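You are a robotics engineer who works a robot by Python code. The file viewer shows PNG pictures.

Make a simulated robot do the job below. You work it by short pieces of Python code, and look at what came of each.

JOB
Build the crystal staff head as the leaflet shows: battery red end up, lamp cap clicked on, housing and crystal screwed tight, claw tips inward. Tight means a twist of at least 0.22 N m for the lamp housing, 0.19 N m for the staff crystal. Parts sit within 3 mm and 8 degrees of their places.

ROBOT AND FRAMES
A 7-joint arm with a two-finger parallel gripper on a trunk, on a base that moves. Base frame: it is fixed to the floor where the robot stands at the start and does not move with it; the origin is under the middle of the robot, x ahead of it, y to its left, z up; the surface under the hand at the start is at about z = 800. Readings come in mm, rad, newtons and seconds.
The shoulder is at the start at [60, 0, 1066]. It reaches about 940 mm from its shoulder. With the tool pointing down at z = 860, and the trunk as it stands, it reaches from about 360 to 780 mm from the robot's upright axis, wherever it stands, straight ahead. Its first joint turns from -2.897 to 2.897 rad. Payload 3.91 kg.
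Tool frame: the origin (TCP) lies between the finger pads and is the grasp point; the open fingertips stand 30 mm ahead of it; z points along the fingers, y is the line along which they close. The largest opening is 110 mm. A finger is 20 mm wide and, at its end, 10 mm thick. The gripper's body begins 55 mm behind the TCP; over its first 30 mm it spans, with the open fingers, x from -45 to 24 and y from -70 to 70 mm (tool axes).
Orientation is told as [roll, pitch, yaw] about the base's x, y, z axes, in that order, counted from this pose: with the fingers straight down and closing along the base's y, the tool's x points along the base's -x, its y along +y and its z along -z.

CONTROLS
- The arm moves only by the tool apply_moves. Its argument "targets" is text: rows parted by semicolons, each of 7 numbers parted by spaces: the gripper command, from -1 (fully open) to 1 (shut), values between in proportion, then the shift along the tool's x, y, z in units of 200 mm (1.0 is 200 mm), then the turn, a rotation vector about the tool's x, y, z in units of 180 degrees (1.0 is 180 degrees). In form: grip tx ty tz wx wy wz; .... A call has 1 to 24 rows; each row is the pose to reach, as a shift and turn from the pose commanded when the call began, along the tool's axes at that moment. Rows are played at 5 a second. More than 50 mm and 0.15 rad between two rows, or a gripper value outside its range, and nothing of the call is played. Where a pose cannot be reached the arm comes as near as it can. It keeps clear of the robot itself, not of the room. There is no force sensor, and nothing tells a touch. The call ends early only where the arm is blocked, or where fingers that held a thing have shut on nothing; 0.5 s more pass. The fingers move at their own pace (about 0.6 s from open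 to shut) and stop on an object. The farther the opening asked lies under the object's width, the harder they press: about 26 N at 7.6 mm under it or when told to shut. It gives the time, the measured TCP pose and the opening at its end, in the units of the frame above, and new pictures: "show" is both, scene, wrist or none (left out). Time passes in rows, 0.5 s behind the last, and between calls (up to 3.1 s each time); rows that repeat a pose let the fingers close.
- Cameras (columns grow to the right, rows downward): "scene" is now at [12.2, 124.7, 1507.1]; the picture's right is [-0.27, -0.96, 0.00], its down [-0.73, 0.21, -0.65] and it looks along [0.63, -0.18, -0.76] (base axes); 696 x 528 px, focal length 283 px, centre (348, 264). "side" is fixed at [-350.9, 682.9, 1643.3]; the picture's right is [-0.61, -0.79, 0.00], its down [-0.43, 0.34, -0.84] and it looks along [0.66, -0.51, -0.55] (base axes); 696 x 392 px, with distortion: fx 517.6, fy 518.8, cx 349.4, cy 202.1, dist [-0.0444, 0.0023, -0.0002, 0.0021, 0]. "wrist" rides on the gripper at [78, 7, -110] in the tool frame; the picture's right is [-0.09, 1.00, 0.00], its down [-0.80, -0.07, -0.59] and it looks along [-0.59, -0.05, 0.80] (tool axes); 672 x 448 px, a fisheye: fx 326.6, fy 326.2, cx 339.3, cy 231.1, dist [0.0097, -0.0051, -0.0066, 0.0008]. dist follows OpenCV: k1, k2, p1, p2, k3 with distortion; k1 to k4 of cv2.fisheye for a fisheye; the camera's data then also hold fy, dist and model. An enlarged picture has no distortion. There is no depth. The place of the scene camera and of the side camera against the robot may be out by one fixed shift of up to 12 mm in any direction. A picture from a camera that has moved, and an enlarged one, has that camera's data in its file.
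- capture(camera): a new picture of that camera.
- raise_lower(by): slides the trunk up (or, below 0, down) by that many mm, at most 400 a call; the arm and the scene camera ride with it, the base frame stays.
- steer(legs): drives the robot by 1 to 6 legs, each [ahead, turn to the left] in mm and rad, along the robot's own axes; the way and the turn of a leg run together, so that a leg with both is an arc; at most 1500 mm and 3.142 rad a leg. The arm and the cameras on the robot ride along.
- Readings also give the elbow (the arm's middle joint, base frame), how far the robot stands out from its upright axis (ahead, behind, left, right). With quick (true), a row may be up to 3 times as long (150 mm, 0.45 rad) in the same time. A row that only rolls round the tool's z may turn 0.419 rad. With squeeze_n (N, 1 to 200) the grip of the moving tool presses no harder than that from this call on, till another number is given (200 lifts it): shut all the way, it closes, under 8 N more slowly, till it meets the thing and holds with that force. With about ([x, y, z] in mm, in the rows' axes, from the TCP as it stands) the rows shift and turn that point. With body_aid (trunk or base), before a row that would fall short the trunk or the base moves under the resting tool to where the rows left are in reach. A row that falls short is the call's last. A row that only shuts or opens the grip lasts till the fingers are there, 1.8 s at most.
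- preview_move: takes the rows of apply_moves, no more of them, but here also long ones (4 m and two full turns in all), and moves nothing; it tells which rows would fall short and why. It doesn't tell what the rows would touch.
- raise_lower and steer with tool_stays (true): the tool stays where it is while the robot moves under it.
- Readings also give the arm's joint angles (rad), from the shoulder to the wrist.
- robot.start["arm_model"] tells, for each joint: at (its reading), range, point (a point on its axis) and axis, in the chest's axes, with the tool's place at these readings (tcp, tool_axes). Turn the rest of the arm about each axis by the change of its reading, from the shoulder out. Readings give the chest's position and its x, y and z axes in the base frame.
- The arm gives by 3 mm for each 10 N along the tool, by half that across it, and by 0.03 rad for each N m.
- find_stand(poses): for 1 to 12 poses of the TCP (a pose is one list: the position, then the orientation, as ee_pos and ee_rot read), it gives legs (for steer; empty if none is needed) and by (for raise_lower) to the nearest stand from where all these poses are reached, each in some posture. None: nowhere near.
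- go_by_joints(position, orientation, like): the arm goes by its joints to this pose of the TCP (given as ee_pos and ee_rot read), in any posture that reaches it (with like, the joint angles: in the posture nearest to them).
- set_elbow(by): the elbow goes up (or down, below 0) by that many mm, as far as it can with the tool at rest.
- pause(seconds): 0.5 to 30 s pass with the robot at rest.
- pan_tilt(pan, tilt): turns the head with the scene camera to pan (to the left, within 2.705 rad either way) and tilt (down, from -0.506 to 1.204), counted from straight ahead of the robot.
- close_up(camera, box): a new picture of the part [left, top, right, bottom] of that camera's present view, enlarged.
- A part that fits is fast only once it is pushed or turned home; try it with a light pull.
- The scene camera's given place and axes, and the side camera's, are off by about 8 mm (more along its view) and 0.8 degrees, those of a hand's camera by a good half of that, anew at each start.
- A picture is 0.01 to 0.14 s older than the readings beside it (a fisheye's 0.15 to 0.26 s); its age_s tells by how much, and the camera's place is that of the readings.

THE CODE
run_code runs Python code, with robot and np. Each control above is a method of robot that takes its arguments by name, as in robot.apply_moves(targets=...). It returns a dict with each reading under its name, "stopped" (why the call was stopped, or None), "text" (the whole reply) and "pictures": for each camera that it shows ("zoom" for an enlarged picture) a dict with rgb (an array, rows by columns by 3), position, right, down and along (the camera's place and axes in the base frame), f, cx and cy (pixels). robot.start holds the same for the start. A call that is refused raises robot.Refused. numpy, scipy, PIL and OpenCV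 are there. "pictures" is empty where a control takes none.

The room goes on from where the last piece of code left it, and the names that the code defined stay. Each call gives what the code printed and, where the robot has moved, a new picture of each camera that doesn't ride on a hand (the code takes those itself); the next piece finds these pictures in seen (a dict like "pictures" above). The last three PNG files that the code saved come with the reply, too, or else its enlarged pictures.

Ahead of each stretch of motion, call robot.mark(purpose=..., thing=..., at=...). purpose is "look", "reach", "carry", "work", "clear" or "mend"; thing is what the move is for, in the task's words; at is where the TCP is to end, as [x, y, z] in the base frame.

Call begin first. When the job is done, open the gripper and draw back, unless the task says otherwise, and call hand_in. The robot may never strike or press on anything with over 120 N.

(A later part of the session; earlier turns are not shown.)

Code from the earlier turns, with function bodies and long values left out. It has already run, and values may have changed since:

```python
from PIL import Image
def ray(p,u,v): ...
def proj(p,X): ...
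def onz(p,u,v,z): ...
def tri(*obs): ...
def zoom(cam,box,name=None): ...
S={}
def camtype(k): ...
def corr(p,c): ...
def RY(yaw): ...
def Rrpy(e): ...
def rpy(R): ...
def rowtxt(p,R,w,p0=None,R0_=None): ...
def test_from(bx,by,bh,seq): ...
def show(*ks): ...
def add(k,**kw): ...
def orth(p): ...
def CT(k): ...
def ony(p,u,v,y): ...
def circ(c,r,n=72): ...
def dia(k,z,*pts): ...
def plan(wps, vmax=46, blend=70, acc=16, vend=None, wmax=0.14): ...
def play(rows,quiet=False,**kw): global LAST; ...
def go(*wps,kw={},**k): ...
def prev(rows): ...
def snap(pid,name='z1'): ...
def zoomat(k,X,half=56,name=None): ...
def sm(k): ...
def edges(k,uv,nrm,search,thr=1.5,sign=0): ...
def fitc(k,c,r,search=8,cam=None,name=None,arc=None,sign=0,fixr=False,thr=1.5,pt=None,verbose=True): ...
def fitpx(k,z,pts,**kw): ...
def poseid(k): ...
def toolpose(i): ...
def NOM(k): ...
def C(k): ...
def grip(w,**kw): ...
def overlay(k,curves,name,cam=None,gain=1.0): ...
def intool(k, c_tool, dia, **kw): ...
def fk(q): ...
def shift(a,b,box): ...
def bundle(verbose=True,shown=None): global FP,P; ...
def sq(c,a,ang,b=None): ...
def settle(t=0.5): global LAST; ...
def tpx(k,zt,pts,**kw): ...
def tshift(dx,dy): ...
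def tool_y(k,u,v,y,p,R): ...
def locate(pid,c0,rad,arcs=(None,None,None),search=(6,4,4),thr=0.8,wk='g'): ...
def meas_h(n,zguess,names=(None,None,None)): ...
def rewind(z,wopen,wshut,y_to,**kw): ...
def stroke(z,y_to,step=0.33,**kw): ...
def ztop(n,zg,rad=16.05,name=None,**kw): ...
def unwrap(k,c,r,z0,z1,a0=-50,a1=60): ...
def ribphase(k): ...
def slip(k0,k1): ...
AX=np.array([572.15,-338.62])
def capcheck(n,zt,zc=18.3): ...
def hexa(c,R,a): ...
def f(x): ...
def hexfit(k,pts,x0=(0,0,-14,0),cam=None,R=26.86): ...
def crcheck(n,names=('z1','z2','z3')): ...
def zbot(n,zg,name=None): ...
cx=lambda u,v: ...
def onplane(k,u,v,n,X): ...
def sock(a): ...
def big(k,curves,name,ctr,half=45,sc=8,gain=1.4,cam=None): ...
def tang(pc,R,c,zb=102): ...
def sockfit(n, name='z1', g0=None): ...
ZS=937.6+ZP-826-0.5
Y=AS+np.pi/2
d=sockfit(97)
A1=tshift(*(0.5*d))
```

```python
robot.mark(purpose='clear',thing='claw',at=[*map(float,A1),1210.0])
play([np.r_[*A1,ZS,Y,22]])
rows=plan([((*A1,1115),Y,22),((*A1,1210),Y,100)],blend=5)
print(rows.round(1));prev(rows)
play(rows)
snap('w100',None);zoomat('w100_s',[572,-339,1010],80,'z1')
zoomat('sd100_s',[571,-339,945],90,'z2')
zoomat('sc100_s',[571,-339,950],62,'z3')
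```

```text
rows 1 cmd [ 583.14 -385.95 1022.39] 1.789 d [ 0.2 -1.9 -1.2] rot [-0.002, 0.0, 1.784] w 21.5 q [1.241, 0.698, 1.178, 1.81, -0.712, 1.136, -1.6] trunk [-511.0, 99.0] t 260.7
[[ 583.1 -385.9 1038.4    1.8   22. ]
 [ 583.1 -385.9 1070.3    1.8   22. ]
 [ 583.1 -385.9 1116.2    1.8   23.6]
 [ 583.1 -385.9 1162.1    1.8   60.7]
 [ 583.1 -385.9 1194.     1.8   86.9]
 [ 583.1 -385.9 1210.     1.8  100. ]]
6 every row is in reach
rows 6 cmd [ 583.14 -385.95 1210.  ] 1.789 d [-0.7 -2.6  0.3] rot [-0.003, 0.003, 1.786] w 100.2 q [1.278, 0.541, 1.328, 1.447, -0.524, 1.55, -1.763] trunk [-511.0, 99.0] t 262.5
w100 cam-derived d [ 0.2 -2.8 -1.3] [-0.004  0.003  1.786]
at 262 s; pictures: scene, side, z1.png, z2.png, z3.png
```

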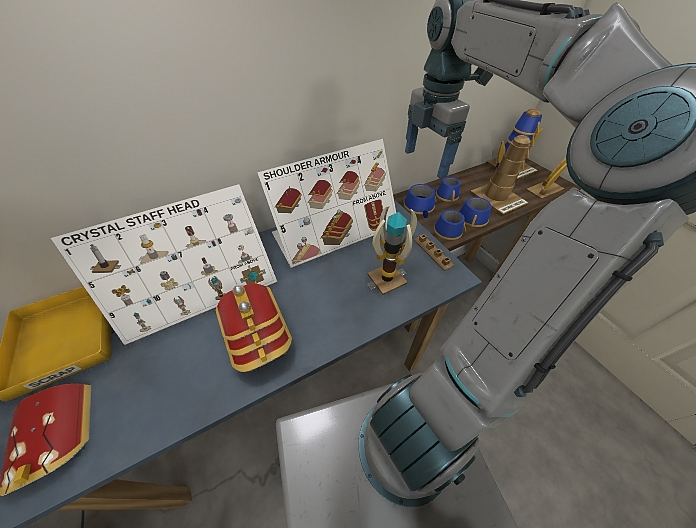

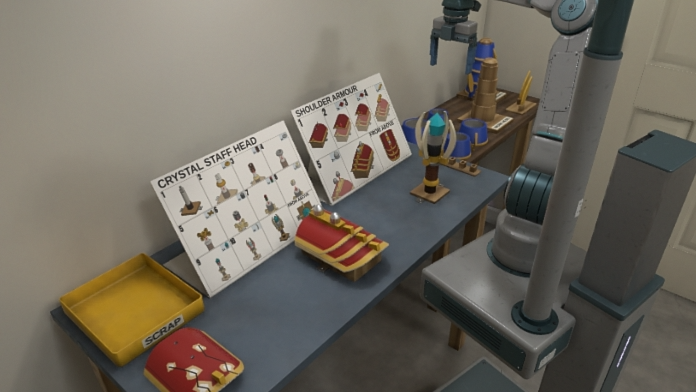

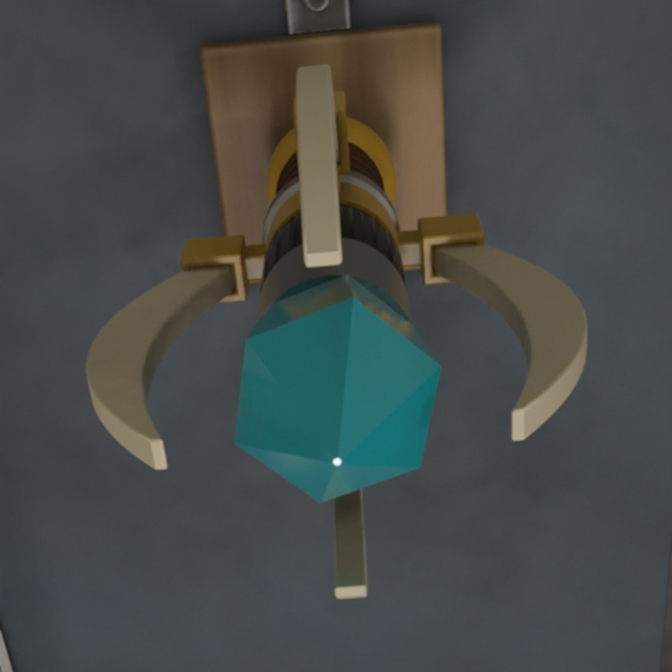

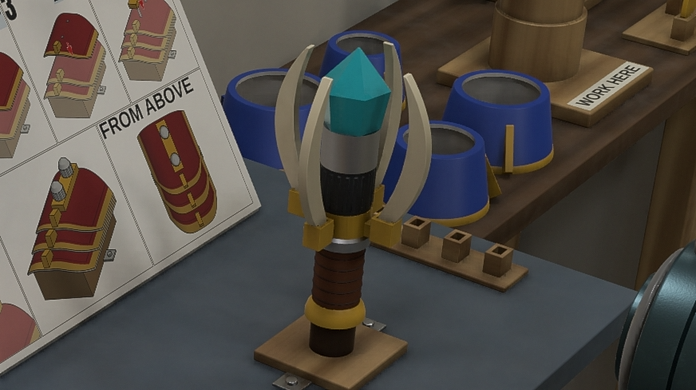

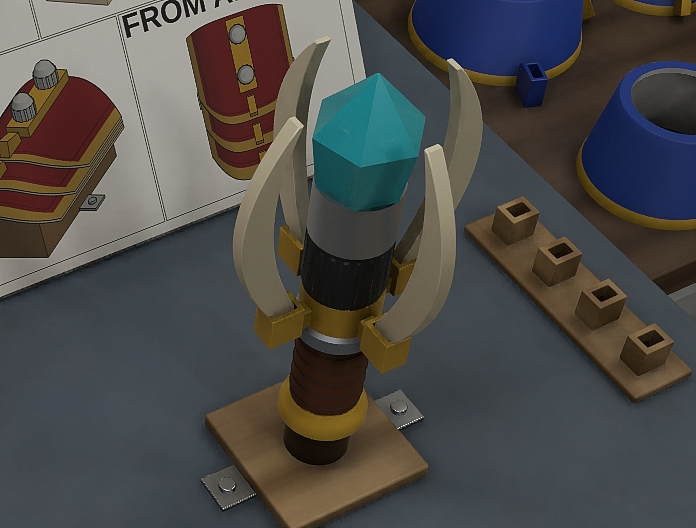

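```python
pts={'A':[(160,467),(311,45),(324,40)],'B':[(324,261),(389,44),(454,61)],'C':[(518,436),(408,75),(433,148)],'D':[(351,592),(327,78),(296,121)],'X':[(337,462),(360,47),(378,73)]}
ks=['w100_s','sd100_s','sc100_s']
for n,v in pts.items():
    A=np.zeros((3,3));b=np.zeros(3)
    for k,(u,w) in zip(ks,v):
        o,dd=ray(C(k),u,w);dd=dd/np.linalg.norm(dd);M=np.eye(3)-np.outer(dd,dd);A+=M;b+=M@o
    X=np.linalg.solve(A,b);print(n,X.round(1),'r',np.linalg.norm(X[:2]-AX).round(1))
zoom('scene',[45,175,290,360],'z1')
a=S['sd0']['rgb'];b=robot.capture(camera='side')['pictures']['side']['rgb']
Image.fromarray(np.vstack([a,b])).save('z2.png')
zoom('side',[175,190,335,300],'z3');
```

```text
A [ 611.1 -329.1 1057.6] r 40.1
B [ 580.4 -379.8 1056.2] r 42.0
C [ 530.7 -347.  1056.9] r 42.3
D [ 563.3 -298.7 1056. ] r 40.9
X [ 571.9 -339.  1066.4] r 0.4
at 262 s; pictures: z1.png, z2.png, z3.png
```

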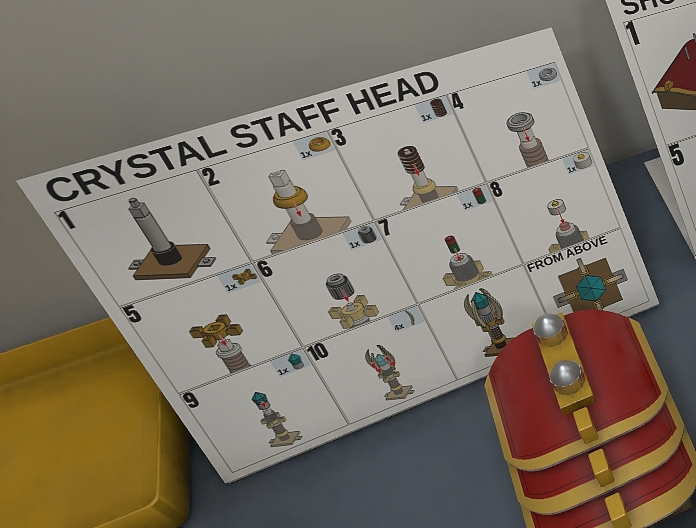

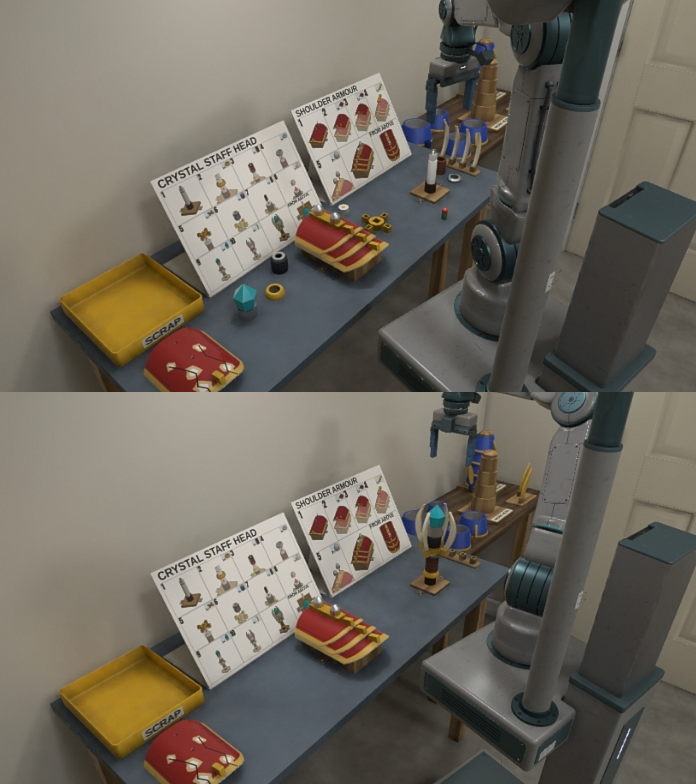

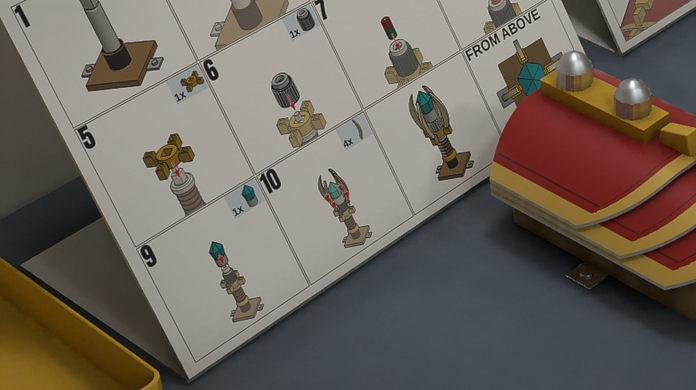

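Request:
hand_in()

```text
Handed in.
```

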